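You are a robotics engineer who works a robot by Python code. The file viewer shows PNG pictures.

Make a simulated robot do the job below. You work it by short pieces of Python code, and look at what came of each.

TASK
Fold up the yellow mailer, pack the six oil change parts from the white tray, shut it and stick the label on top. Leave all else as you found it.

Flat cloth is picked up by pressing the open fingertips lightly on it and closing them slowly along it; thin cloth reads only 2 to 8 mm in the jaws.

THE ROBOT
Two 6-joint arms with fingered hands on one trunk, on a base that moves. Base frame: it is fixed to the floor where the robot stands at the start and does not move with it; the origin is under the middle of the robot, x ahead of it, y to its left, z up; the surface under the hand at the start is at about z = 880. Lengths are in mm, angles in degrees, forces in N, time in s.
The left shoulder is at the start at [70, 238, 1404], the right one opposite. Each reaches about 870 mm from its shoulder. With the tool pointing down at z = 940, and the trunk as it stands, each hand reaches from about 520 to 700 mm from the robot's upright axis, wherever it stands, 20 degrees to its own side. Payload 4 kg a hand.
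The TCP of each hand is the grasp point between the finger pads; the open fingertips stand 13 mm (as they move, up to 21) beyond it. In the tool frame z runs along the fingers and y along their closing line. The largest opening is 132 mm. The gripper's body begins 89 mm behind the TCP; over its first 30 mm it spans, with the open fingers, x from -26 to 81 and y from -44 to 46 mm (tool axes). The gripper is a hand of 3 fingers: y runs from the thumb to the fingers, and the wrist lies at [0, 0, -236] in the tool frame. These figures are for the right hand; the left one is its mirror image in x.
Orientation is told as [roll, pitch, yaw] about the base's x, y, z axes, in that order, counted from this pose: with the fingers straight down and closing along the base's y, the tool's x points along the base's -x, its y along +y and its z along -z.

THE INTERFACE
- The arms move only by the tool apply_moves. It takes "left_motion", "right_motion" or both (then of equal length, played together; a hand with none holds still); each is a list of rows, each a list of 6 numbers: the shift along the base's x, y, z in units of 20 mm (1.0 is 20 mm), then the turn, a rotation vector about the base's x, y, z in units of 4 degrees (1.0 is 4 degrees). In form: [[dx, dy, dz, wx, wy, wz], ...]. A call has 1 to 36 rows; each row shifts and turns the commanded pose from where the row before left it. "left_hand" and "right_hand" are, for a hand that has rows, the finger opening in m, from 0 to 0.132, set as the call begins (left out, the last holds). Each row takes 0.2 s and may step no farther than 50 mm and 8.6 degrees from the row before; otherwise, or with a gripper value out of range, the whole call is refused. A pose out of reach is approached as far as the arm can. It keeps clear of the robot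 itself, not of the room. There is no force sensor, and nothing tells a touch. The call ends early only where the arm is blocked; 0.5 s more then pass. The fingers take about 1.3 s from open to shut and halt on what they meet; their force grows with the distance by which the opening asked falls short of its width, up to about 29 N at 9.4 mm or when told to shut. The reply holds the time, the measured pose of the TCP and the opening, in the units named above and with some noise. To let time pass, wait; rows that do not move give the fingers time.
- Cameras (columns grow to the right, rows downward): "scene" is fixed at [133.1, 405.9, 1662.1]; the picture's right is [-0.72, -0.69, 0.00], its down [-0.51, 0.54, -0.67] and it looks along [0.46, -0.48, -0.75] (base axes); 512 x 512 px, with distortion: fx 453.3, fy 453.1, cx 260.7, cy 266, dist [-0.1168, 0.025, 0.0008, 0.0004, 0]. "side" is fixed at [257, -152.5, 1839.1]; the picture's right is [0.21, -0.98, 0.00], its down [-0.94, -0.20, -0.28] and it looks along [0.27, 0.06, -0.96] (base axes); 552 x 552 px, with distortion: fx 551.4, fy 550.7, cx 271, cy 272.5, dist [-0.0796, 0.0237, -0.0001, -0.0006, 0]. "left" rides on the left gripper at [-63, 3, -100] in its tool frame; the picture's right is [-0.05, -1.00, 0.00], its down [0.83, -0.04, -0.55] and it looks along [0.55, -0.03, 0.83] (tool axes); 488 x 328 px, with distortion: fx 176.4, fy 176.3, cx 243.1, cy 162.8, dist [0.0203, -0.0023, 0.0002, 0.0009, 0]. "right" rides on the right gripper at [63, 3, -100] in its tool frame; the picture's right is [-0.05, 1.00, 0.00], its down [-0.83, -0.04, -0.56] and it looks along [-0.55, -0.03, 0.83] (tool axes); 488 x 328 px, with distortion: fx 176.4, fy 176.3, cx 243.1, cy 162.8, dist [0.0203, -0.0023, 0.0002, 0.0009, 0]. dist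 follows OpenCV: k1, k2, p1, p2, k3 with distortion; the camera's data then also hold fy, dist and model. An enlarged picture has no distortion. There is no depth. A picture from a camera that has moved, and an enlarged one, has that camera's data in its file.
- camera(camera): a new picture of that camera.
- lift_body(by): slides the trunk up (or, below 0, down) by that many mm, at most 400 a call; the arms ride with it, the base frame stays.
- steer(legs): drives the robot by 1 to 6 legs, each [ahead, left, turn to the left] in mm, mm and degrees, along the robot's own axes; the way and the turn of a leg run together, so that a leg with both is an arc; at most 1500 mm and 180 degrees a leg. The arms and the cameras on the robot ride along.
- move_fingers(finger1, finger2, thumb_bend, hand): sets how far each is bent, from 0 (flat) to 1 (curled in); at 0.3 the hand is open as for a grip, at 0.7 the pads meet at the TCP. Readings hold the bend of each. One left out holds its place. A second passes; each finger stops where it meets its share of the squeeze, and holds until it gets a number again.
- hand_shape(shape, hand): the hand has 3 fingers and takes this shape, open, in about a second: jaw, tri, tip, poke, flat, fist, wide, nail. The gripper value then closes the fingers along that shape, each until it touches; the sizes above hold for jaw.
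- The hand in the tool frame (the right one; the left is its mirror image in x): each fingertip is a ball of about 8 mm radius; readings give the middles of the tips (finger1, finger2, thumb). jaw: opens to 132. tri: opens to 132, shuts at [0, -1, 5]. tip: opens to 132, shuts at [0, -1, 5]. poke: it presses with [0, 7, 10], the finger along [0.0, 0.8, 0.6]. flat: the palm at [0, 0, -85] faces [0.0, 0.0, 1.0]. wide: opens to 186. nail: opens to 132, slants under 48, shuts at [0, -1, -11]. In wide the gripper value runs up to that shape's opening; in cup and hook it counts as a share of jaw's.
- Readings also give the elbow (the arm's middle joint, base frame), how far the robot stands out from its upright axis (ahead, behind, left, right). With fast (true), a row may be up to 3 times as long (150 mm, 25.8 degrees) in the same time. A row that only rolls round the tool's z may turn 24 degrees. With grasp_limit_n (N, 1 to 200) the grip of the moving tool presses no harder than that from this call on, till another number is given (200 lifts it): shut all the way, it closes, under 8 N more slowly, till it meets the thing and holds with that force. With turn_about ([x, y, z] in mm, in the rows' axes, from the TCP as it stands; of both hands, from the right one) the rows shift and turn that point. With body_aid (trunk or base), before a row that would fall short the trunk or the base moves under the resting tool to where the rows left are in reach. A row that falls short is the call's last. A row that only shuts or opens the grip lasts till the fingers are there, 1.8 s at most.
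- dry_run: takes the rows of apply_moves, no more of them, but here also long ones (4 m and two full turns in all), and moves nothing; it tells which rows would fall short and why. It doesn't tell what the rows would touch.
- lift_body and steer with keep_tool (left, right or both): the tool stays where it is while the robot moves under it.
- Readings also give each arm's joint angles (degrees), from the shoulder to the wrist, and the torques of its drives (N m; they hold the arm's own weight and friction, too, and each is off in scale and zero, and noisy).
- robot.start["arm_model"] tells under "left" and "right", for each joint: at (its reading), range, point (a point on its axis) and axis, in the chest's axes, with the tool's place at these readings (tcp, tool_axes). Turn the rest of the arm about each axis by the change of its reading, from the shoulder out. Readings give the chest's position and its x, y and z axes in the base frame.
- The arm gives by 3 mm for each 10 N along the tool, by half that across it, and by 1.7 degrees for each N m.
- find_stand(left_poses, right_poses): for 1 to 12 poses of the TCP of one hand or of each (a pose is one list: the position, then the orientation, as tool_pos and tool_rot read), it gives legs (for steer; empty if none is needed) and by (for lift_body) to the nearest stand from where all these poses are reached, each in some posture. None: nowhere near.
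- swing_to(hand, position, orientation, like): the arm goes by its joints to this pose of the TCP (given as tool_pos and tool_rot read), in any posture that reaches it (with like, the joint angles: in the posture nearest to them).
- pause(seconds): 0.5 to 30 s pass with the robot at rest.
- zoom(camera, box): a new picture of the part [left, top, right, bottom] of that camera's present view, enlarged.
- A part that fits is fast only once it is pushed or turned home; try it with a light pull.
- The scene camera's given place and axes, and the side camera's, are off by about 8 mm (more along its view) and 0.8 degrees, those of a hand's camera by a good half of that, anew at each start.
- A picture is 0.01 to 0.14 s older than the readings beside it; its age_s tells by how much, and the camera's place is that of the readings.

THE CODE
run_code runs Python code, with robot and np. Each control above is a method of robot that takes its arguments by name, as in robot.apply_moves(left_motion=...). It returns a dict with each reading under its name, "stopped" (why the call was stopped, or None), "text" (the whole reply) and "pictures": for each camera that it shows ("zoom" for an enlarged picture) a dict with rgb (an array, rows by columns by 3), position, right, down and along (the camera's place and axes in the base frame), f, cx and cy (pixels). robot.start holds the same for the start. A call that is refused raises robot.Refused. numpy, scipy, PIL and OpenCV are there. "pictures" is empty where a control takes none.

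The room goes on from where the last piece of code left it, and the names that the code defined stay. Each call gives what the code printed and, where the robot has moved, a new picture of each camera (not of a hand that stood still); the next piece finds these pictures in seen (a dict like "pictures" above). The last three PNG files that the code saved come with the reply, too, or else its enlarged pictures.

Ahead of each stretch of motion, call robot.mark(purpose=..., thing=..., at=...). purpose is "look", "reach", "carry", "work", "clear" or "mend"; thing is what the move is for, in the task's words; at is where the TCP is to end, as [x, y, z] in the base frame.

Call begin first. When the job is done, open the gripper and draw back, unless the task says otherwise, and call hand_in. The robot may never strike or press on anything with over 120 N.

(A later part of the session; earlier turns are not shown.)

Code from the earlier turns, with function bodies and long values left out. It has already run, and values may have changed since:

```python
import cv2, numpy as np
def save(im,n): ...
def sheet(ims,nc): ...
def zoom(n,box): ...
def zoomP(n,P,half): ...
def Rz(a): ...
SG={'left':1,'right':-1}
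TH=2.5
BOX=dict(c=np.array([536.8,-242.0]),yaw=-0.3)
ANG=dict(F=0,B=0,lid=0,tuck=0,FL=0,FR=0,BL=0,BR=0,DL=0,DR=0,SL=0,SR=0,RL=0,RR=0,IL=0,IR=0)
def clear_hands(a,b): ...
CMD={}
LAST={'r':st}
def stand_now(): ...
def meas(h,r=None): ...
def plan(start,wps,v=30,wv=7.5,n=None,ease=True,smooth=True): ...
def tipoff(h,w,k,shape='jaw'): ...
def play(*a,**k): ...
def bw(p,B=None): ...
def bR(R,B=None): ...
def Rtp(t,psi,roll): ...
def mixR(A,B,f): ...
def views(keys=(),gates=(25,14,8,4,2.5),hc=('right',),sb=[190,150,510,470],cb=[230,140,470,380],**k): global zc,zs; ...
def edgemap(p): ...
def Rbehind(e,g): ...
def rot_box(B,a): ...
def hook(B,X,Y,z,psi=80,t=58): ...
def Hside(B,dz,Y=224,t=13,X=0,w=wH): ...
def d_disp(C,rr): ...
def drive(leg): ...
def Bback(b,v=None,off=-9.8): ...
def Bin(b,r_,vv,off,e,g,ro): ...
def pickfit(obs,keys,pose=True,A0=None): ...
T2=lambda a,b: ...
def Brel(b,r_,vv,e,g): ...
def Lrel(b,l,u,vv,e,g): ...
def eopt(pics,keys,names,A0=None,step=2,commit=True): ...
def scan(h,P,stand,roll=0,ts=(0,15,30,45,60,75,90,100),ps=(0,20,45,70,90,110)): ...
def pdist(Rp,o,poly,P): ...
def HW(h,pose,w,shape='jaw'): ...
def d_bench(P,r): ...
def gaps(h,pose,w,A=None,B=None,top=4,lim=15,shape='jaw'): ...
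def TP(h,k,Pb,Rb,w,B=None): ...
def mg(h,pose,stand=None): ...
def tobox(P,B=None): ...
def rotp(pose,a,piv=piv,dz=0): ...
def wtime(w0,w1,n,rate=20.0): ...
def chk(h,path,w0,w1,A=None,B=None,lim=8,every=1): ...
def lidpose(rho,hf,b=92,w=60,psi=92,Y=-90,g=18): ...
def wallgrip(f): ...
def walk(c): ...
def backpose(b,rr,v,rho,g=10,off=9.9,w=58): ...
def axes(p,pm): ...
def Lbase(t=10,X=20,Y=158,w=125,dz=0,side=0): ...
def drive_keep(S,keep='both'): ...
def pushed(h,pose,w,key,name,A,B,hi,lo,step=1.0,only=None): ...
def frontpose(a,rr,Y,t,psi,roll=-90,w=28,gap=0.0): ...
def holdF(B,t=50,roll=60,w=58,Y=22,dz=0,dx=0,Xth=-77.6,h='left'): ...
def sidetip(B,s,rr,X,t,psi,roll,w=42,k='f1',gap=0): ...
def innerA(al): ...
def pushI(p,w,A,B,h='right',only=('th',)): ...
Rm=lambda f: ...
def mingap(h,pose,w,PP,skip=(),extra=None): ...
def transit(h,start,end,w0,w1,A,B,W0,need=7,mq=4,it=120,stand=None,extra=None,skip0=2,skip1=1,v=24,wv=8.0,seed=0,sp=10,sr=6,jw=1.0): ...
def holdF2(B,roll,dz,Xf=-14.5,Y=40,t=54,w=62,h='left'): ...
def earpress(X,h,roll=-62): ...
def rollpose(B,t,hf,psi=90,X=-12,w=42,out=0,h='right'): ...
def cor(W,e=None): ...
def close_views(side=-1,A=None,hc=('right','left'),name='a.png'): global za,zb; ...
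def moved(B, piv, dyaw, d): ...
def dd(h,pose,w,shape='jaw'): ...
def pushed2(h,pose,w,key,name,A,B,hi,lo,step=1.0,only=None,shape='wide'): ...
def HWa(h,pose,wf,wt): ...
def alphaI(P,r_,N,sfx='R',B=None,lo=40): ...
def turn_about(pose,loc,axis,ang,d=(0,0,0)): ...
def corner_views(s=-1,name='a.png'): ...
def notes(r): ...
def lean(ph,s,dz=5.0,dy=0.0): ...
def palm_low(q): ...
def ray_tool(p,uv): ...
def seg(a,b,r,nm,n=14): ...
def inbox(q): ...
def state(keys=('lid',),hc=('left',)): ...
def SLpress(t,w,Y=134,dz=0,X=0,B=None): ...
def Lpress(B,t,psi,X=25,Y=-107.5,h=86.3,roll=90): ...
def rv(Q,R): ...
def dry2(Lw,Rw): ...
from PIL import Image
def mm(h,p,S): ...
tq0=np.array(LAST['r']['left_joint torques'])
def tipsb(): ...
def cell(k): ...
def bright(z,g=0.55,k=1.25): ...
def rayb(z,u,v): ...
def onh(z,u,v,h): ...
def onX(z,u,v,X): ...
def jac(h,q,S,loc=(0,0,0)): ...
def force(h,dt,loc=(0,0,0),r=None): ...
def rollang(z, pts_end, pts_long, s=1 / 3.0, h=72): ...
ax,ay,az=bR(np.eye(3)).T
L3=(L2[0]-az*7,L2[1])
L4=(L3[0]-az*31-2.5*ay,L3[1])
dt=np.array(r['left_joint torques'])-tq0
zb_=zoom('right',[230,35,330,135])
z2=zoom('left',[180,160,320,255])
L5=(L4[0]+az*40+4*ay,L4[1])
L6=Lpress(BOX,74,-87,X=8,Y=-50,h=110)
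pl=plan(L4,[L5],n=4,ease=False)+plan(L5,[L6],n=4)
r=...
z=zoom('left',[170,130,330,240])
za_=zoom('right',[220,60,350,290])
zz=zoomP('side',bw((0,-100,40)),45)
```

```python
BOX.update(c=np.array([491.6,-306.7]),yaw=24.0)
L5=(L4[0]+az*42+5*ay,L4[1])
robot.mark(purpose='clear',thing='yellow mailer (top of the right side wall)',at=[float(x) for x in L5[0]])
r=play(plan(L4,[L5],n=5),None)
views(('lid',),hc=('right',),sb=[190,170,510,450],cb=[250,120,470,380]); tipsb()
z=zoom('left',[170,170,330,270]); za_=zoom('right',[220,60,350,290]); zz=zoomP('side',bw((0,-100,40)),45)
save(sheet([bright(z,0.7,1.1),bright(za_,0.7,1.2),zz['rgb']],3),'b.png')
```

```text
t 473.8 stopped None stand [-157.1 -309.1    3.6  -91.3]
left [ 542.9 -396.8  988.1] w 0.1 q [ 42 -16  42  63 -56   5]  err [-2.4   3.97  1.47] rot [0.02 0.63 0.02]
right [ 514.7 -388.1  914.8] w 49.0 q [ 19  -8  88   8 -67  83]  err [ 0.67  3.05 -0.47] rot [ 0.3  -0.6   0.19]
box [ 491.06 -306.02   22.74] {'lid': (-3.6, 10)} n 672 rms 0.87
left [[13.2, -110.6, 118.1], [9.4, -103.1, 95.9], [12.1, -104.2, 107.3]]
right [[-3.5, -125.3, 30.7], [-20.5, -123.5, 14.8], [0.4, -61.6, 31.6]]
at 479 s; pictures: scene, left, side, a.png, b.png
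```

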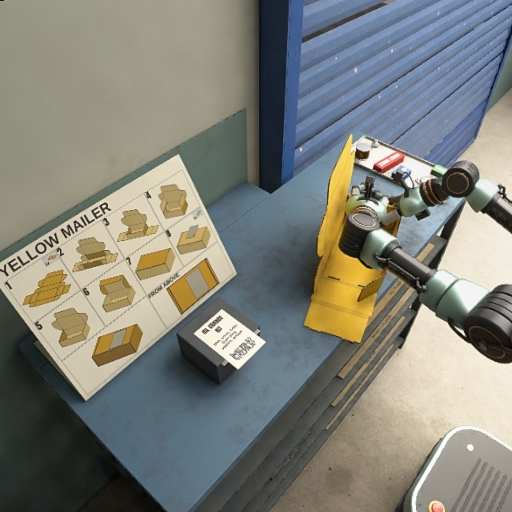

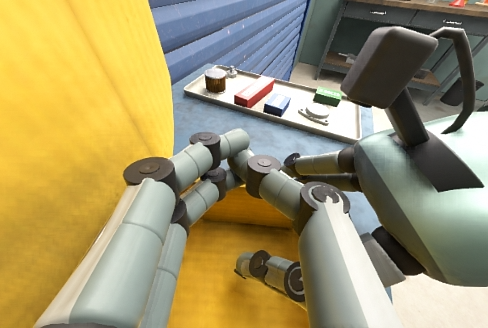

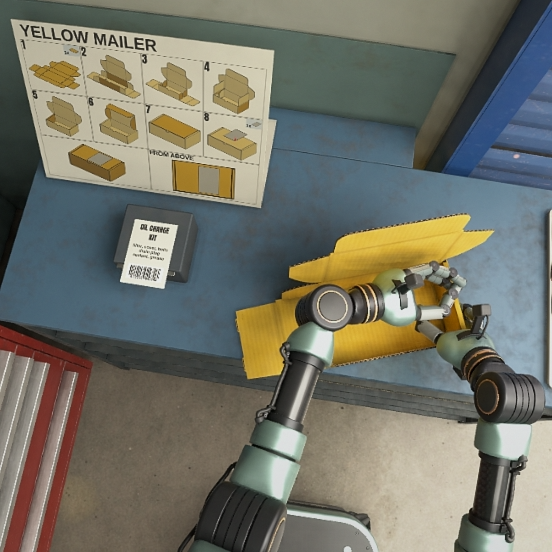

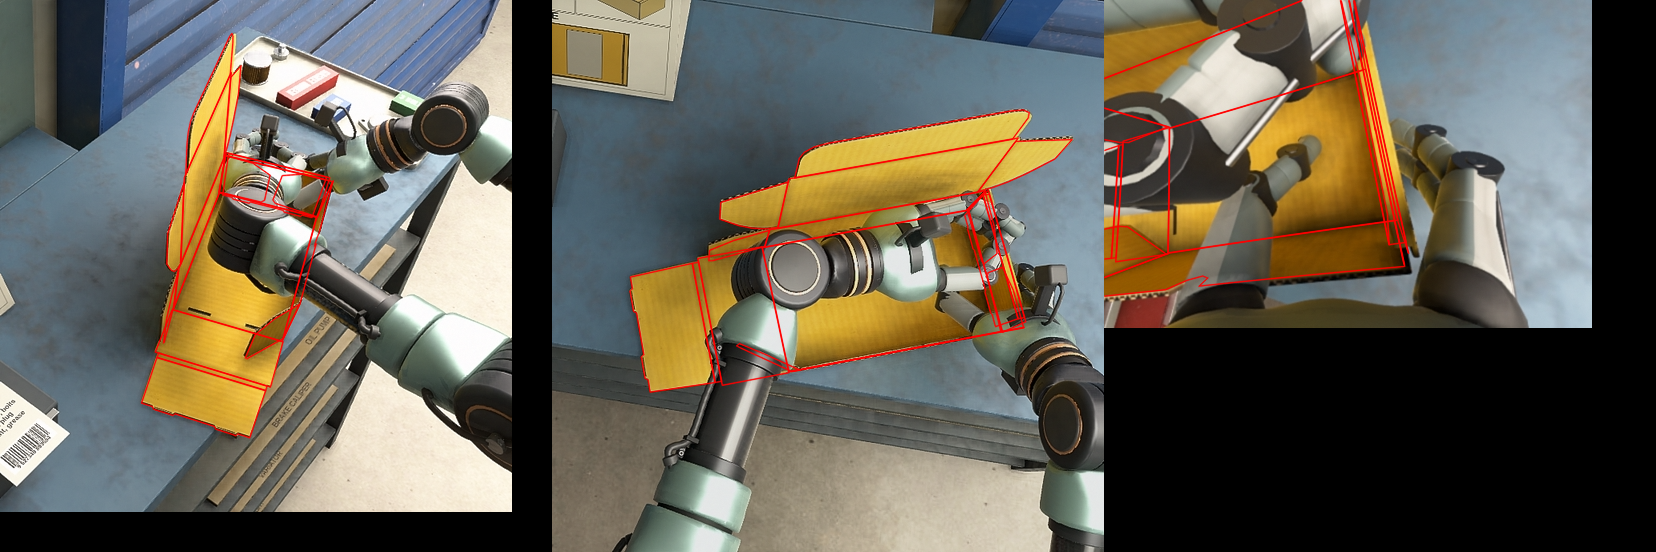

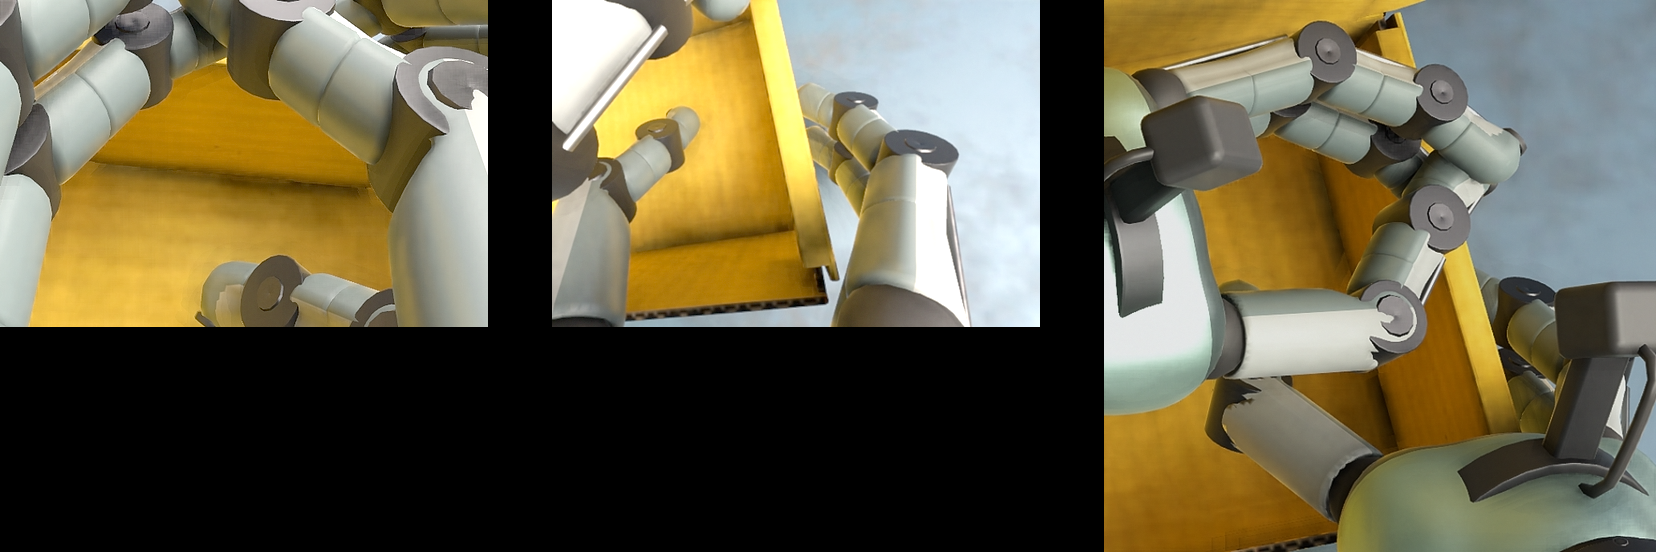

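```python
ANG.update(F=85,B=89,RR=86,IR=94,FL=33,BL=5)
print(mg('left',CMD['left']),mg('left',meas('left')))
for t,psi,X,Y,h in [(75,-87,20,-70,92),(75,-87,20,-40,90),(78,-88,20,-40,88),(80,-88,20,-40,88),(80,-88,18,0,92),(80,-88,15,40,96),(80,-88,10,100,105)]:
    p=Lpress(BOX,t,psi,X=X,Y=Y,h=h); print((t,psi,X,Y,h),mg('left',p),gaps('left',p,-10,top=3,lim=20),dry2([p],[CMD['right']])[:110].split('\n')[0])
```

```text
(0, [45, -16, 37, 65, -54, 2]) (0, [43, -16, 40, 64, -55, 4])
(75, -87, 20, -70, 92) (2, [38, -13, 50, 63, -60, 7]) [(18.2, 'lid', 'f2', 31, -22)] every row is in reach
(75, -87, 20, -40, 90) (5, [34, -11, 56, 64, -63, 9]) [(18.0, 'lid', 'f2', 29, 7)] every row is in reach
(78, -88, 20, -40, 88) (8, [35, -10, 53, 69, -63, 4]) [(16.2, 'lid', 'palm', 41, 67)] every row is in reach
(80, -88, 20, -40, 88) (9, [35, -10, 51, 73, -63, 1]) [(15.9, 'lid', 'palm', 38, 67)] every row is in reach
(80, -88, 18, 0, 92) (14, [30, -6, 60, 74, -66, 5]) [(18.2, 'DL', 'palm', 5, -42), (18.6, 'lid', 'palm', 42, 107)] every row is in reach
(80, -88, 15, 40, 96) (20, [26, -2, 67, 76, -69, 8]) [] every row is in reach
(80, -88, 10, 100, 105) (28, [21, 5, 76, 82, -72, 11]) [] every row is in reach
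at 484 s; pictures: scene, side
```

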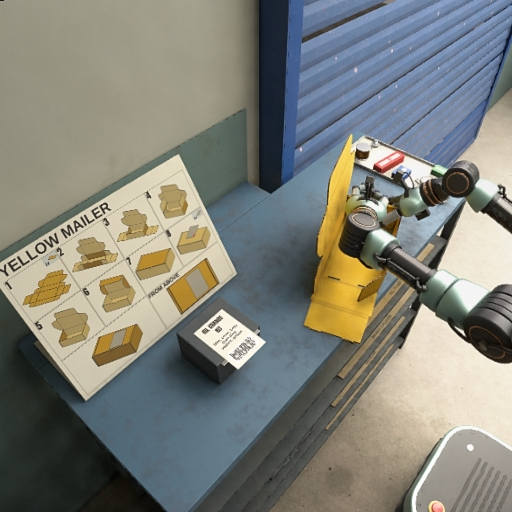

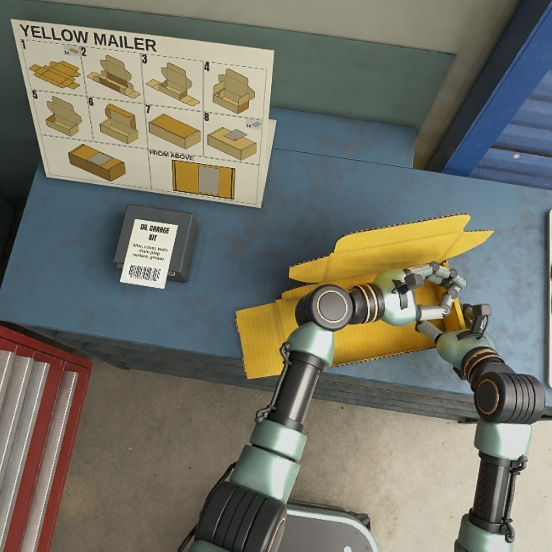

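```python
def Rhold(t=42,w=55,Y=-15,dz=0,X=0,B=None,psi=90):
    B=B or BOX; best=None
    for ro in np.arange(-115,-65,0.25):
        Rb=Rtp(t,psi,ro); a=Rb@tipoff('right',w,'f2'); a1=Rb@tipoff('right',w,'f1'); b=Rb@tipoff('right',w,'th')
        if a1[2]<a[2]: a=a1
        e=abs(a[2]-b[2])
        if best is None or e<best[0]: best=(e,Rb,a,b,ro)
    _,Rb,a,b,ro=best
    return (bw(np.array([X,Y,TH+8.3+dz])-(a+b)/2,B),bR(Rb,B))
def sidetipL(B,s,rr,X,t,psi,roll,w=42,k='f1',gap=0):
    sr=np.radians(s); P_=np.array([X,113.2,1.25])+rr*np.array([0,np.cos(sr),np.sin(sr)])+(9.95+gap)*np.array([0,np.sin(sr),-np.cos(sr)])
    return TP('left',k,P_,Rtp(t,-psi,-roll),w,B)
def LE(P_,t,ps,ro,B=None): return TP('left',None,P_,Rtp(t,ps,ro),28,B)
EBL=[((100,186,48),72,-80,98),((102,158,40),75,-83,100),((88,146,37),78,-86,103),((72,138,36),80,-88,106),((62,128,36),82,-90,108),((60,114,36),83,-90,108),((58,98,37),83.5,-90,108),((57,78,37),84,-90,108)]
EFL=[((-80,180,44),80,-88,78),((-78,152,42),82,-90,76),((-70,131,42),83,-90,76),((-68,116,42),83,-90,76),((-63,98,42),84,-90,76),((-60,82,42),84,-90,76),((-59,72,42),84,-90,76)]
SPL=[(0,61,-61,102,48,-62,42,'f1',6),(12,60,-59,100,50,-62),(35,57,-56,97,55,-64),(60,54,-53,93,66,-64),(80,53,-44,90,78,-58),(88,53,-26,90,83,-36,42,'f1',2),(89.5,52,-4,90,84,-12,42,'f1',2.5)]
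ROL=[(87,52,85),(74,55,81),(57,57,85),(41,55,88),(28,52,90),(19,44,90),(15,30,90)]
LP=[LE(*e) for e in EBL]+[LE(*e) for e in EFL]+[sidetipL(BOX,*x) for x in SPL]+[rollpose(BOX,*x,X=-20,h='left') for x in ROL]
for t,w,Y in ((42,55,-15),(36,55,-25),(45,50,0)):
    H=Rhold(t,w,Y); print(t,w,Y,gaps('right',H,w,top=6,lim=25))
RH=Rhold(40,52,-15)
res=[]
for hd in (4,10,16,22):
  for X in range(-700,-560,30):
    for Y in range(-60,61,20):
      c=bw((X,Y-(BOX['yaw']-hd)*np.pi/180*X*1.0,0))
      for tr in (-60,-110):
        S=(c[0],c[1],hd,tr); b=mm('right',RH,S)
        if b<5: continue
        a=[mm('left',p,S) for p in LP[::2]+LP[-1:]]
        res.append((round(min(min(a),b),1),tuple(np.round(S).astype(int).tolist()),round(b,1),int(np.argmin(a))))
res.sort(reverse=True)
for x in res[:12]: print(x)
print([round(float(dd('left',p,28))) for p in LP[:8]])
```

```text
42 55 -15 [(-0.4, 'base', 'thtip', -36, -15), (0.4, 'IR', 'palm', -16, -25), (0.4, 'RR', 'palm', 21, -25), (2.0, 'B', 'f2', 48, -46), (2.1, 'bench', 'thtip'), (5.0, 'F', 'th', 44, 50)]
36 55 -25 [(-0.4, 'base', 'thtip', -36, -25), (2.0, 'B', 'f2', 51, -52), (2.1, 'bench', 'thtip'), (5.3, 'F', 'th', 47, 56), (6.2, 'IR', 'palm', -24, -25), (6.2, 'RR', 'palm', 20, -25)]
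45 50 0 [(-0.4, 'base', 'thtip', -34, 0), (2.1, 'bench', 'thtip'), (3.2, 'B', 'f2', 47, -33), (5.6, 'IR', 'palm', -23, -25), (5.6, 'RR', 'palm', 21, -25), (6.1, 'F', 'th', 41, 37)]
(0.7, (-86, -430, 10, -110), 12.9, 14)
(0.7, (-94, -411, 4, -110), 5.0, 14)
(0.5, (-78, -448, 10, -110), 9.6, 14)
(-5.2, (-70, -467, 16, -110), 14.7, 1)
(-5.9, (-94, -411, 10, -110), 15.0, 14)
(-6.6, (-62, -486, 16, -110), 9.0, 1)
(-7.8, (-94, -411, 10, -60), 7.3, 2)
(-8.2, (-86, -430, 10, -60), 7.9, 2)
(-8.9, (-78, -448, 10, -60), 8.2, 2)
(-9.9, (-71, -467, 10, -60), 8.2, 2)
(-10.0, (-78, -449, 16, -110), 16.0, 14)
(-10.5, (-101, -393, 10, -60), 6.4, 14)
[7, -7, -14, -9, -7, -2, 8, 22]
at 484 s; pictures: none, as the robot has not moved
```

```python
EBL=[((102,184,46),76,-70,98),((104,158,40),78,-70,100),((90,146,37),80,-71,103),((74,138,36),81,-72,106),((63,128,36),82,-74,108),((60,114,36),83,-76,108),((59,98,37),83.5,-78,108),((58,78,37),84,-80,108)]
for e in EBL:
    p=LE(*e); a=pushed('left',p,28,'BL','BL',ANG,BOX,178,-40,only=('th',)); A_={**ANG,'BL':a[0] if a else 5}
    print(e,round(float(dd('left',p,28))),a,gaps('left',p,28,A_,None,4,14))
for e in EFL:
    p=LE(*e); a=pushed('left',p,28,'FL','FL',ANG,BOX,178,-40,only=('f1','f2')); A_={**ANG,'BL':92,'FL':a[0] if a else 33}
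    print(e,a,gaps('left',p,28,A_,None,4,14))
ROL=[(87,52,85),(74,55,81),(57,57,85),(41,55,88),(30,50,90),(24,42,90),(22,32,90)]
LP=[LE(*e) for e in EBL]+[LE(*e) for e in EFL]+[sidetipL(BOX,*x) for x in SPL]+[rollpose(BOX,*x,X=-20,h='left') for x in ROL]
RH=Rhold(42,50,-5); print(gaps('right',RH,50,top=6,lim=25))
res=[]
for hd in (8,12,16,20,24):
  for X in range(-660,-540,20):
    for Y in range(-40,41,10):
      c=bw((X,Y-(BOX['yaw']-hd)*np.pi/180*X*1.0,0))
      for tr in (-90,-120):
        S=(c[0],c[1],hd,tr); b=mm('right',RH,S)
        if b<5: continue
        a=[mm('left',p,S) for p in LP[::2]+LP[-1:]]
        res.append((round(min(min(a),b),1),tuple(np.round(S).astype(int).tolist()),round(b,1),int(np.argmin(a))))
res.sort(reverse=True)
for x in res[:12]: print(x)
```

```text
((102, 184, 46), 76, -70, 98) 28 (5.0, 'th', 73, -42) [(-0.0, 'BL', 'th', 73, -42)]
((104, 158, 40), 78, -70, 100) 31 (21.0, 'th', 60, -37) [(-0.8, 'BL', 'th', 60, -37)]
((90, 146, 37), 80, -71, 103) 40 (42.0, 'th', 38, -28) [(-0.5, 'BL', 'th', 38, -28)]
((74, 138, 36), 81, -72, 106) 52 (64.0, 'thtip', 18, -27) [(-0.1, 'BL', 'thtip', 18, -27), (11.1, 'B', 'thtip', 27, 127)]
((63, 128, 36), 82, -74, 108) 57 (95.0, 'thtip', 22, -26) [(-0.2, 'BL', 'thtip', 22, -26), (11.1, 'B', 'f1tip', 52, 125), (12.6, 'IL', 'palm', 34, -12), (13.0, 'SL', 'th', 18, -23)]
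((60, 114, 36), 83, -76, 108) 54 (123.0, 'thtip', 25, -26) [(-0.1, 'BL', 'thtip', 25, -26), (1.5, 'B', 'f1tip', 52, 111), (10.8, 'IL', 'palm', 22, -12), (11.7, 'lid', 'f1tip', -15, 111)]
((59, 98, 37), 83.5, -78, 108) 52 (143.0, 'thtip', 33, -27) [(-0.2, 'BL', 'thtip', 33, -27), (0.3, 'B', 'f1tip', 53, 94), (8.3, 'lid', 'f1tip', -14, 94), (10.4, 'DL', 'f1tip', 0, 11)]
((58, 78, 37), 84, -80, 108) 54 (155.0, 'thtip', 49, -27) [(-0.8, 'B', 'f1tip', 53, 74), (-0.4, 'BL', 'thtip', 49, -27), (7.6, 'lid', 'f1tip', -14, 74), (9.9, 'SL', 'palm', 65, -17)]
((-80, 180, 44), 80, -88, 78) (21.0, 'f1tip', 65, 47) [(-0.5, 'FL', 'f1tip', 65, 47), (13.8, 'IL', 'f2', 7, 44)]
((-78, 152, 42), 82, -90, 76) (42.0, 'f1', 62, 41) [(-0.3, 'FL', 'f1', 62, 41), (10.1, 'SL', 'f2', 54, 42), (11.5, 'IL', 'f2', 9, 37), (11.6, 'RL', 'f2', 0, 40)]
((-70, 131, 42), 83, -90, 76) (79.0, 'f1tip', 27, 44) [(-0.2, 'FL', 'f1tip', 27, 44), (9.8, 'SL', 'f2', 33, 34), (11.3, 'RL', 'f2', -5, 29), (12.3, 'bench', 'f2')]
((-68, 116, 42), 83, -90, 76) (112.0, 'f2tip', 16, 21) [(-0.3, 'FL', 'f2tip', 16, 21), (9.3, 'F', 'thtip', 47, -110), (9.8, 'SL', 'f2', 18, 32), (12.3, 'bench', 'f2')]
((-63, 98, 42), 84, -90, 76) (142.0, 'f2tip', 27, 21) [(-0.4, 'FL', 'f2tip', 27, 21), (4.3, 'F', 'thtip', 47, -92), (9.5, 'SL', 'f2', 0, 27), (9.5, 'base', 'f2', -27, 112)]
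((-60, 82, 42), 84, -90, 76) (152.0, 'f2tip', 40, 20) [(-0.7, 'FL', 'f2tip', 40, 20), (1.3, 'F', 'thtip', 46, -76), (9.5, 'base', 'f2', -24, 96), (9.9, 'SL', 'f2', 14, 19)]
((-59, 72, 42), 84, -90, 76) (157.0, 'f2tip', 49, 20) [(-0.1, 'FL', 'f2tip', 49, 20), (0.3, 'F', 'thtip', 46, -66), (6.8, 'BL', 'f1', 80, -44), (9.5, 'base', 'f2', -23, 86)]
[(-0.4, 'base', 'thtip', -34, -5), (2.1, 'bench', 'thtip'), (3.2, 'B', 'f2', 48, -36), (6.2, 'F', 'th', 43, 40), (7.3, 'IR', 'palm', -16, -25), (7.3, 'RR', 'palm', 30, -25)]
(7.9, (-102, -443, 12, -90), 7.9, 14)
(7.8, (-98, -453, 12, -90), 8.0, 14)
(7.7, (-106, -434, 12, -90), 7.7, 14)
(7.4, (-94, -462, 12, -90), 8.0, 14)
(7.1, (-90, -471, 12, -90), 8.0, 14)
(6.7, (-94, -411, 8, -90), 8.5, 14)
(6.4, (-98, -402, 8, -90), 8.2, 14)
(6.3, (-90, -420, 8, -90), 8.9, 14)
(6.2, (-82, -439, 12, -90), 13.8, 14)
(6.0, (-86, -429, 8, -90), 9.1, 14)
(5.8, (-70, -467, 16, -90), 14.5, 14)
(5.8, (-78, -448, 12, -90), 12.7, 14)
at 484 s; pictures: none, as the robot has not moved
```

```python
SN=(-96,-455,12,-91)
def ride(pose,S0,S1):
    Q=Rz(S1[2]-S0[2]); return (Q@(pose[0]-[S0[0],S0[1],0])+[S1[0],S1[1],S1[3]-S0[3]],Q@pose[1])
S0=stand_now()
Lpost=LE((40,205,95),76,-72,95); Lpre=ride(Lpost,SN,S0)
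Rpost=Rhold(42,50,-25,dz=85,X=-8); Rpre=ride(Rpost,SN,S0)
print(np.round(tobox(Lpre[0])),np.round(tobox(Rpre[0])),mg('left',Lpre),mg('right',Rpre))
LW=[Lpress(BOX,77,-87,X=20,Y=-70,h=92),Lpress(BOX,80,-88,X=18,Y=0,h=92),Lpress(BOX,80,-86,X=12,Y=100,h=95),Lpre]
pl=plan(CMD['left'],LW,v=32)
Rs=CMD['right']; zR=Rs[1][:,2]
R1=(Rs[0]+az*50-zR*22-ay*6,Rs[1]); R2=(bw((-25,-50,108)),mixR(Rs[1],Rpre[1],0.5))
pr=[Rs]*2+plan(Rs,[R1,R2,Rpre],v=26,wv=7.8)
n=max(len(pl),len(pr)); pl+= [pl[-1]]*(n-len(pl)); pr+=[pr[-1]]*(n-len(pr))
for a,b in zip(pl,pr): print(np.round(tobox(a[0])),mg('left',a)[0],gaps('left',a,0,top=1,lim=20),'|',np.round(tobox(b[0])),mg('right',b)[0],gaps('right',b,52,top=2,lim=15),clear_hands(('left',*a,0),('right',*b,52)))
for f in (0.25,0.5,0.75,1):
    S=tuple(np.array(S0)*(1-f)+np.array(SN)*f); print(f,gaps('left',ride(Lpre,S0,S),19,top=1,lim=40),dd('left',ride(Lpre,S0,S),19),gaps('right',ride(Rpre,S0,S),52,top=2,lim=40))
print(dry2(pl,pr)[:300])
```

```text
[ 50. 269.  95.] [-32.  49. 103.] (45, [17, 26, 73, 99, -70, 2]) (11, [46, -9, 57, 37, -104, -5])
[ 13. -95. 106.] 1 [(12.9, 'lid', 'f2', 32, -48)] | [-12. -87.  35.] 4 [(-5.0, 'SR', 'f2tip', 16, -22), (-2.5, 'FR', 'f2tip', 45, -12)] ('th-th', 12.9)
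[ 11. -67. 105.] 3 [(13.8, 'lid', 'f2', 30, -21)] | [-12. -87.  35.] 4 [(-5.0, 'SR', 'f2tip', 16, -22), (-2.5, 'FR', 'f2tip', 45, -12)] ('th-th', 12.5)
[ 11. -40. 105.] 7 [(14.2, 'lid', 'f2', 29, 5)] | [-15. -90.  49.] 5 [(-2.9, 'SR', 'f2tip', 30, -25), (-0.4, 'FR', 'f2tip', 43, -26)] ('th-th', 8.0)
[ 10. -12. 105.] 11 [(14.5, 'lid', 'f2', 28, 33)] | [-20. -93.  77.] 6 [(0.5, 'SR', 'f2tip', 57, -30), (3.0, 'FR', 'f2tip', 40, -54)] ('thtip-th', 18.8)
[  8.  15. 105.] 16 [(15.9, 'lid', 'f2', 28, 60)] | [-25. -94.  97.] 6 [(4.6, 'RR', 'f2tip', -11, -34), (4.6, 'SR', 'f2tip', 77, -34)] ('thtip-th', 45.3)
[  5.  43. 106.] 20 [] | [-27. -94. 102.] 9 [(8.1, 'RR', 'f2tip', -10, -36), (8.1, 'SR', 'f2tip', 83, -36)] ('thtip-th', 71.3)
[  2.  71. 107.] 23 [] | [-29. -91. 104.] 15 [(8.9, 'RR', 'f2tip', -8, -33), (8.9, 'SR', 'f2tip', 85, -33)] ('thtip-th', 96.2)
[  3.  97. 108.] 27 [] | [-29. -87. 105.] 20 [(8.9, 'RR', 'f2tip', -5, -29), (8.9, 'SR', 'f2tip', 87, -29)] ('thtip-th', 120.4)
[  7. 123. 107.] 30 [] | [-28. -81. 106.] 22 [(9.5, 'RR', 'f2tip', 0, -25), (9.5, 'SR', 'f2tip', 88, -25)] ('thtip-th', 144.2)
[ 13. 149. 106.] 34 [] | [-27. -74. 107.] 22 [(10.5, 'IR', 'f2tip', -20, -20), (10.5, 'RR', 'f2tip', 7, -20)] ('thtip-th', 167.9)
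[ 19. 176. 105.] 37 [] | [-26. -67. 108.] 23 [(13.1, 'IR', 'f2tip', -21, -15), (13.1, 'RR', 'f2tip', 16, -15)] ('thtip-th', 191.7)
[ 27. 202. 103.] 41 [] | [-25. -59. 108.] 23 [] ('thtip-thtip', 215.2)
[ 35. 229. 100.] 44 [] | [-25. -50. 108.] 23 [] ('thtip-thtip', 237.9)
[ 45. 255.  97.] 45 [] | [-25. -41. 108.] 23 [] ('thtip-thtip', 260.8)
[ 50. 269.  95.] 45 [] | [-26. -31. 108.] 22 [] ('thtip-thtip', 268.8)
[ 50. 269.  95.] 45 [] | [-26. -19. 107.] 19 [] ('thtip-thtip', 261.4)
[ 50. 269.  95.] 45 [] | [-27.  -5. 107.] 17 [] ('thtip-thtip', 253.1)
[ 50. 269.  95.] 45 [] | [-28.   9. 106.] 15 [] ('thtip-f1tip', 238.1)
[ 50. 269.  95.] 45 [] | [-30.  25. 105.] 13 [] ('thtip-f1tip', 218.9)
[ 50. 269.  95.] 45 [] | [-31.  41. 104.] 11 [] ('thtip-f1tip', 199.1)
[ 50. 269.  95.] 45 [] | [-32.  49. 103.] 11 [] ('thtip-f1tip', 189.1)
0.25 [] 41.3 [(19.4, 'F', 'thtip', 93, -33), (35.0, 'lid', 'f2', 38, 13)]
0.5 [] 51.9 [(22.7, 'F', 'thtip', 92, -13), (28.4, 'lid', 'f2', 38, -3)]
0.75 [] 63.0 [(22.0, 'lid', 'f2', 62, -40), (26.3, 'F', 'thtip', 96, 10)]
1 [(37.6, 'DL', 'f1tip', 100, -36)] 75.4 [(16.3, 'lid', 'f2', 63, -56), (29.1, 'F', 'thtip', 96, 30)]
every row is in reach
left fingertips at the last pose, as now bent (base frame): [[435.0, -43.0, 986.0], [429.0, -37.0, 963.0], [432.0, -38.0, 975.0]]
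right fingertips at the last pose, as now bent (base frame): [[472.0, -243.0, 991.0], [484.0, -257.0, 976.0], [418.0, -272.0, 973.0]]
at 486 s; pictures: scene, side
```

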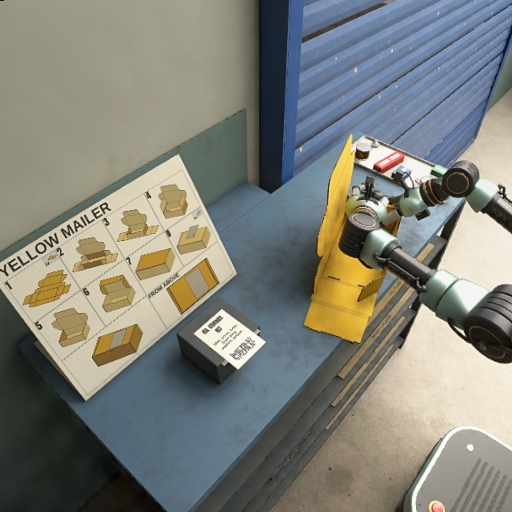

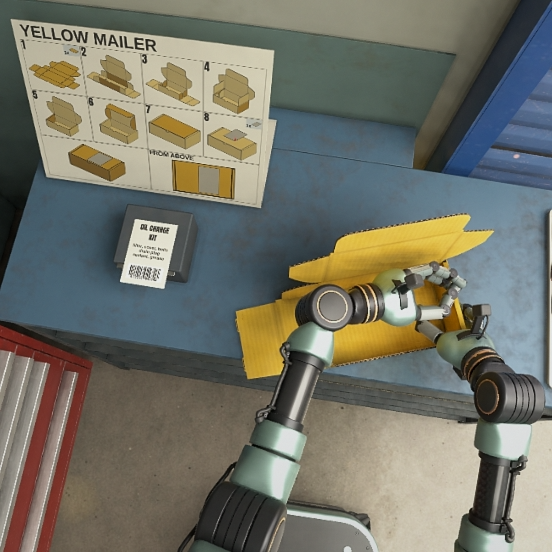

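```python
Rpost=Rhold(42,50,-30,dz=92,X=-16); Rpre=ride(Rpost,SN,S0)
R0_=(Rs[0]-ay*6+az*5,Rs[1]); R1=(Rs[0]+az*54-zR*22-ay*9,Rs[1]); R2=(bw((-28,-50,114)),mixR(Rs[1],Rpre[1],0.5))
pl=plan(CMD['left'],LW,v=28)
pr=[Rs]*2+[R0_]+plan(R0_,[R1,R2,Rpre],v=26,wv=8.2)
n=max(len(pl),len(pr)); pl=plan(CMD['left'],LW,n=n-2); pl+= [pl[-1]]*(n-len(pl))
print([clear_hands(('left',*a,0),('right',*b,52))[1] for a,b in zip(pl,pr)][:8])
robot.mark(purpose='clear',thing='yellow mailer (right side wall)',at=[float(x) for x in Rpre[0]])
r=play(pl,pr,quiet=True)
robot.mark(purpose='reach',thing='yellow mailer (floor and left ears)',at=[float(x) for x in Rpost[0]])
s=stand_now(); t_=SN[2]-s[2]; d=Rz(-t_/2)@Rz(-s[2])@np.array([SN[0]-s[0],SN[1]-s[1],0])
r=drive([float(d[0]),float(d[1]),float(t_)])
state(('lid',),hc=('right',))
```

```text
[13.7, 11.3, 9.3, 12.6, 21.4, 44.2, 64.5, 83.1]
t 495.6 stopped None stand [ -94.6 -445.6   12.2  -91.1]
left [445.3 -96.7 974.7] w 0.1 q [ 16  27  75  99 -70   4]  err [-3.58 -6.41 -0.2 ] rot [-0.2   0.63 -0.54]
right [ 484.7 -331.1  988.9] w 38.0 q [  43   -8   63   38 -107   -3]  err [-2.77 -3.23 -1.32] rot [ 0.53  0.49 -0.25]
box [ 490.73 -305.96   22.84] {'lid': (-3.8, 10)} n 724 rms 0.94
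left [[42, 204, 105], [37, 211, 83], [39, 209, 94]]
right [[21, -4, 117], [29, -20, 102], [-29, -19, 105]]
at 499 s; pictures: scene, right, left, side, a.png
```

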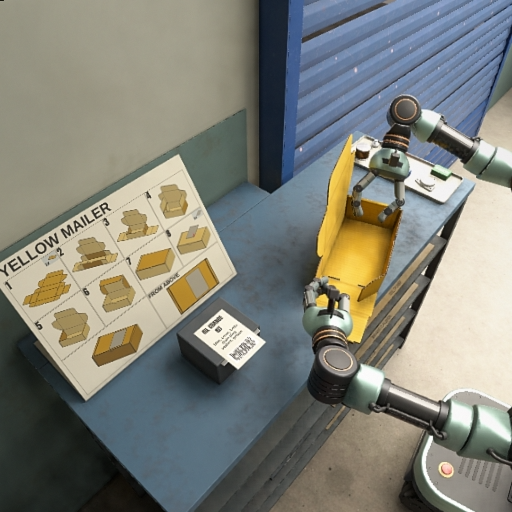

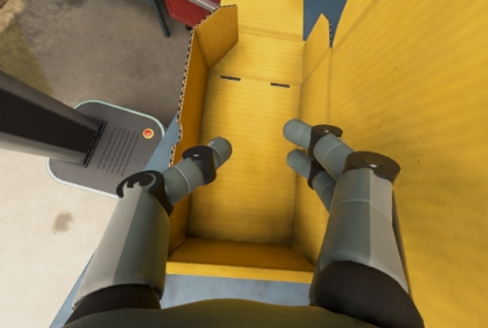

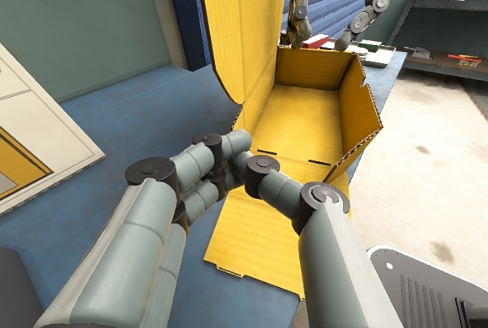

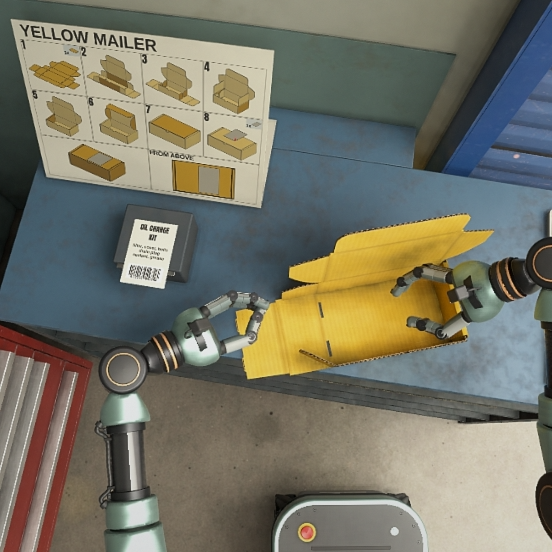

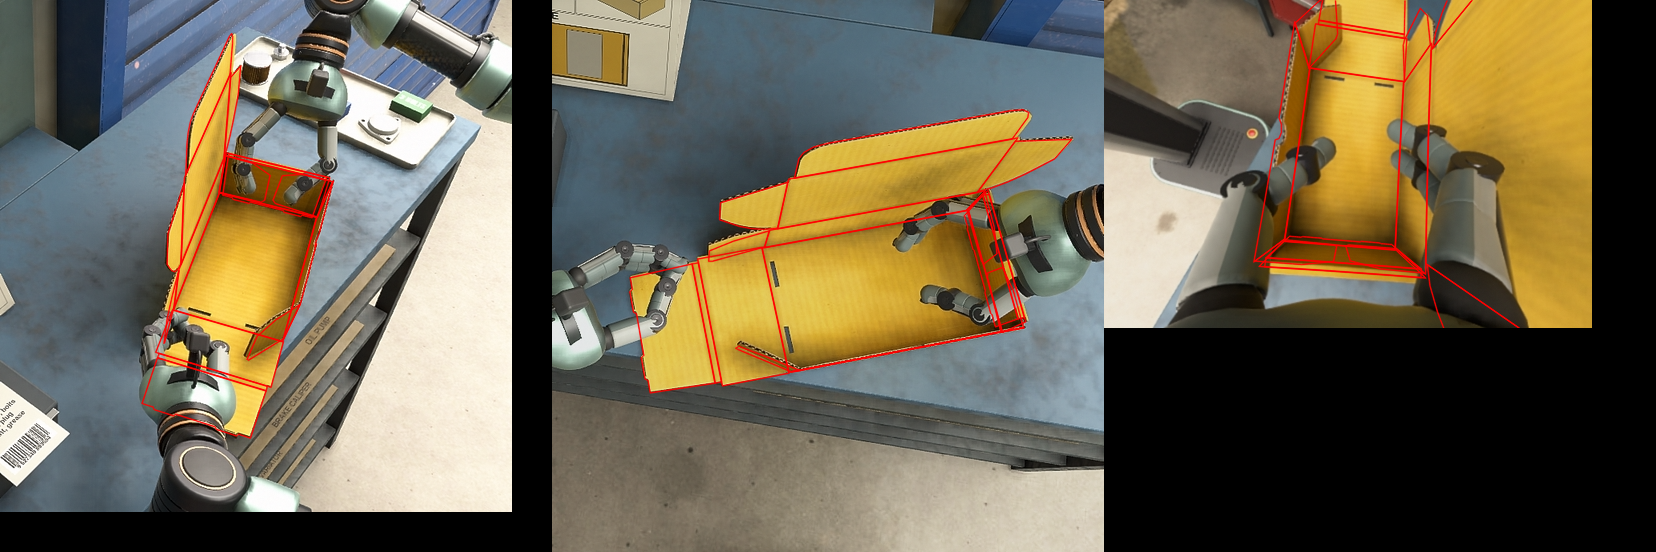

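```python
for h in SG: CMD[h]=meas(h)
H1=Rhold(41,48,-8,dz=45,X=-4); H2=Rhold(41,48,-6,dz=4,X=-3); H3=Rhold(41,48,-6,dz=-8,X=-3)
pr=plan(CMD['right'],[H1,H2],v=20)+plan(H2,[H3],n=2)
def LE(P_,t,ps,ro,B=None): return TP('left',None,P_,Rtp(t,ps,ro),19,B)
Lb=LE((104,168,42),78,-70,96)
pl=plan(CMD['left'],[LE((92,206,66),76,-70,96),LE((106,188,48),77,-70,96),Lb],n=len(pr))
for a,b in zip(pl,pr): print(mg('left',a)[0],gaps('left',a,19,top=1,lim=20),round(dd('left',a,19)),'|',mg('right',b)[0],gaps('right',b,48,top=3,lim=10))
robot.mark(purpose='reach',thing='yellow mailer (floor and left ears)',at=[float(x) for x in H3[0]])
tqR=np.array(LAST['r']['right_joint torques'])
r=play(pl,pr,lw=19,rw=48); print(r['left_fingertips'],r['right_fingertips'])
state(('lid',),hc=('left',))
```

```text
44 [] 66 | 9 []
38 [] 53 | 12 []
32 [] 42 | 13 []
27 [] 34 | 13 [(8.4, 'F', 'th', 67, 27), (9.8, 'lid', 'f2', 20, -38)]
22 [(19.6, 'BL', 'thtip', 83, -60)] 30 | 13 [(6.0, 'F', 'th', 70, 41), (8.1, 'lid', 'f2', 5, -37), (8.8, 'B', 'f2', 75, -37)]
16 [(14.3, 'BL', 'thtip', 83, -53)] 27 | 13 [(4.8, 'F', 'th', 55, 41), (7.1, 'B', 'f2', 60, -36), (8.6, 'lid', 'f2', -9, -36)]
12 [(5.8, 'BL', 'th', 76, -45)] 24 | 13 [(3.6, 'base', 'thtip', -35, -6), (4.2, 'F', 'th', 47, 41), (6.1, 'bench', 'thtip')]
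11 [(-3.9, 'BL', 'th', 64, -41)] 26 | 12 [(-2.4, 'base', 'thtip', -35, -6), (0.1, 'bench', 'thtip'), (3.7, 'F', 'th', 41, 41)]
12 [(-8.7, 'BL', 'th', 64, -41)] 31 | 11 [(-8.4, 'base', 'thtip', -35, -6), (-5.9, 'bench', 'thtip'), (3.2, 'F', 'th', 35, 41)]
t 502.7 stopped None stand [ -94.7 -445.6   12.2  -90.9]
left [ 518.7 -110.6  923.7] w 18.6 q [ 33  16  42  96 -70 -16]  err [-2.68  0.17  1.5 ] rot [ 0.02 -0.07 -0.01]
right [ 488.7 -311.2  901.4] w 48.7 q [ 46  -9  42  35 -92 -14]  err [-0.08  0.68 10.91] rot [-0.02  0.75  0.09]
[[-12.1, 16.5, 4.4], [12.0, 17.0, 5.2], [0.5, -17.8, 3.7]] [[11.6, 31.8, 4.7], [-12.1, 32.4, 4.5], [0.2, -33.6, 3.7]]
box [ 490.49 -306.45   22.78] {'lid': (-3.7, 10)} n 759 rms 0.9
left [[118, 168, 56], [120, 173, 33], [86, 161, 40]]
right [[26, 12, 29], [30, -5, 13], [-37, -6, 15]]
at 503 s; pictures: scene, right, left, side, a.png
```

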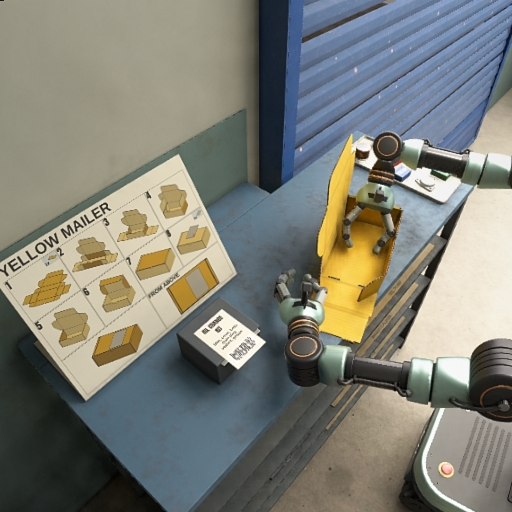

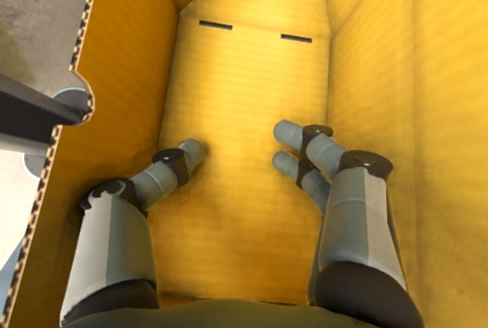

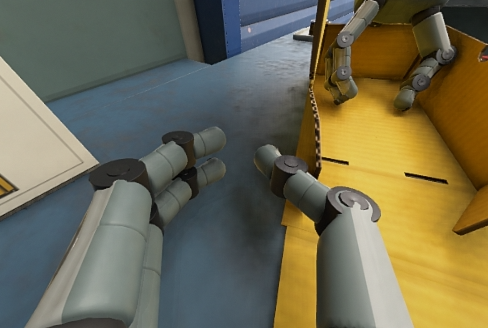

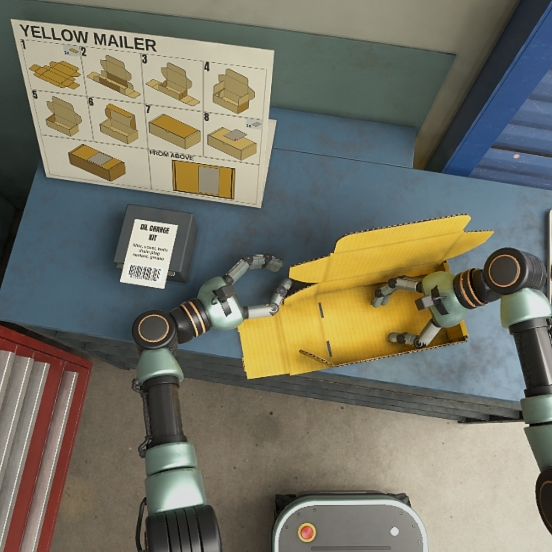

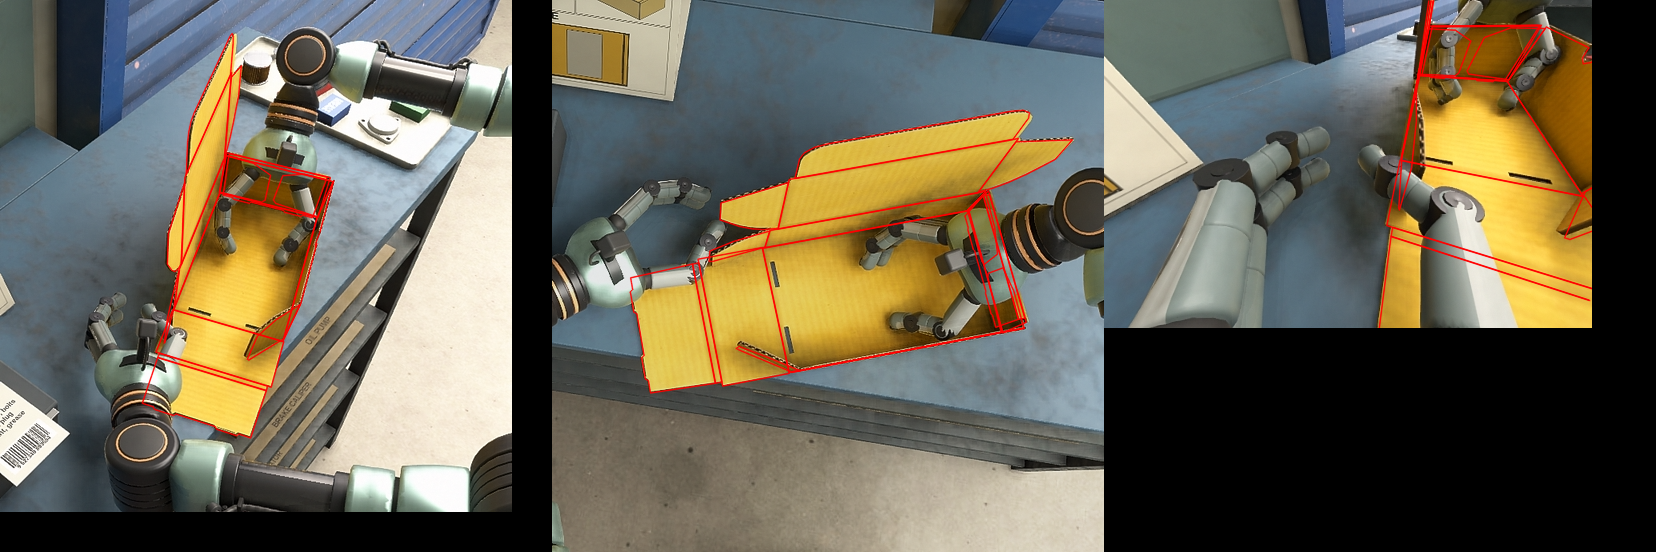

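```python
dt=np.array(LAST['r']['right_joint torques'])-tqR; print(np.round(dt,2),LAST['r']['right_joint torques'])
q=np.array(LAST['r']['right_joint angles']); S=stand_now()
print(np.round(jac('right',q,S,(-12,32.4,4.5))[:,2],3),np.round(jac('right',q,S,(0,-33.6,3.7))[:,2],3))
save(sheet([zoom('right',[150,120,230,190])['rgb'],zoom('right',[255,120,335,190])['rgb'],zoom('left',[315,60,440,130])['rgb'],zoom('left',[240,80,380,230])['rgb']],2),'a.png')
```

```text
[-10.32   4.72   0.2   -6.76  -1.83   1.68  -0.52] [9.37, 1.37, 0.99, -0.62, -1.53, 1.81, -0.35]
[ 0.56 -0.17  0.    0.33  0.16  0.01 -0.02] [ 0.5  -0.16  0.    0.27  0.15 -0.04  0.02]
at 503 s; pictures: a.png
```

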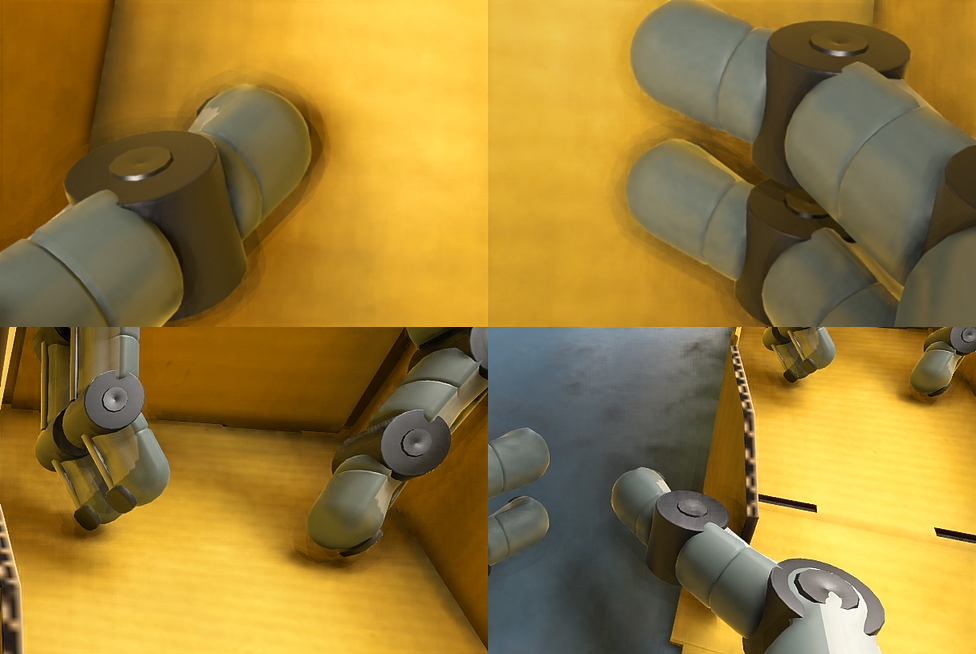

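```python
zt=CMD['right'][1][:,2]
cand=[turn_about(CMD['right'],(0,0,5),zt,s*2.2,(0,0,-5)) for s in (1,-1)]
H4=min(cand,key=lambda p:(p[0]+p[1]@np.array([-12,32.4,4.5]))[2])
robot.mark(purpose='work',thing='yellow mailer (hold the floor)',at=[float(x) for x in H4[0]])
r=play(None,plan(CMD['right'],[H4],n=2),quiet=True); print(np.round(np.array(r['right_joint torques'])-tqR,2),r['right_fingertips'])
eL=CMD['left'][0]-meas('left')[0]; print(eL)
EBL=[((98,154,39),79,-70,98),((85,144,37),80,-71,100),((71,136,36),81,-72,100),((61,127,36),82,-74,98),((58,114,36),83,-76,96),((57,98,37),83.5,-79,95),((56.5,84,37),84,-82,94)]
for e in EBL:
    p=LE(*e); a=pushed('left',p,19,'BL','BL',ANG,BOX,178,-40,only=('th',)); A_={**ANG,'BL':a[0] if a else 5}
    print(e,mg('left',p)[0],round(float(dd('left',p,19))),a,gaps('left',p,19,A_,None,4,14),clear_hands(('left',*p,19),('right',*meas('right'),48)))
```

```text
[-15.68   6.74  -0.02 -10.41  -2.89   2.03   0.41] [[11.6, 31.8, 4.7], [-12.0, 31.2, 4.5], [0.1, -34.3, 4.2]]
[ 2.08 -0.07 -2.7 ]
((98, 154, 39), 79, -70, 98) 13 37 (25.0, 'th', 65, -38) [(-0.7, 'BL', 'th', 65, -38)] ('thtip-f1tip', 124.4)
((85, 144, 37), 80, -71, 100) 15 46 (45.0, 'th', 38, -31) [(-0.4, 'BL', 'th', 38, -31), (13.8, 'B', 'thtip', 31, 134)] ('thtip-f1tip', 110.6)
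((71, 136, 36), 81, -72, 100) 18 56 (66.0, 'thtip', 16, -30) [(-0.2, 'BL', 'thtip', 16, -30), (9.6, 'B', 'thtip', 30, 126)] ('thtip-f1tip', 99.1)
((61, 127, 36), 82, -74, 98) 18 60 (97.0, 'thtip', 20, -31) [(-0.2, 'BL', 'thtip', 20, -31), (8.1, 'B', 'f1tip', 48, 124)] ('thtip-f1tip', 88.6)
((58, 114, 36), 83, -76, 96) 15 57 (124.0, 'thtip', 24, -31) [(-1.5, 'B', 'f1tip', 48, 111), (-1.5, 'BL', 'f1tip', -7, -48)] ('thtip-f1tip', 75.7)
((57, 98, 37), 83.5, -79, 95) 11 51 (144.0, 'thtip', 32, -33) [(-2.5, 'B', 'f1tip', 48, 95), (-0.4, 'BL', 'thtip', 32, -33), (11.3, 'lid', 'f1tip', -19, 95), (13.7, 'bench', 'wrist')] ('thtip-f1tip', 60.6)
((56.5, 84, 37), 84, -82, 94) 5 46 (153.0, 'thtip', 42, -33) [(-3.0, 'B', 'f1tip', 48, 80), (-0.6, 'BL', 'thtip', 42, -33), (11.4, 'lid', 'f1tip', -19, 80), (11.7, 'bench', 'wrist')] ('thtip-f1tip', 47.6)
at 504 s; pictures: scene, left, side
```

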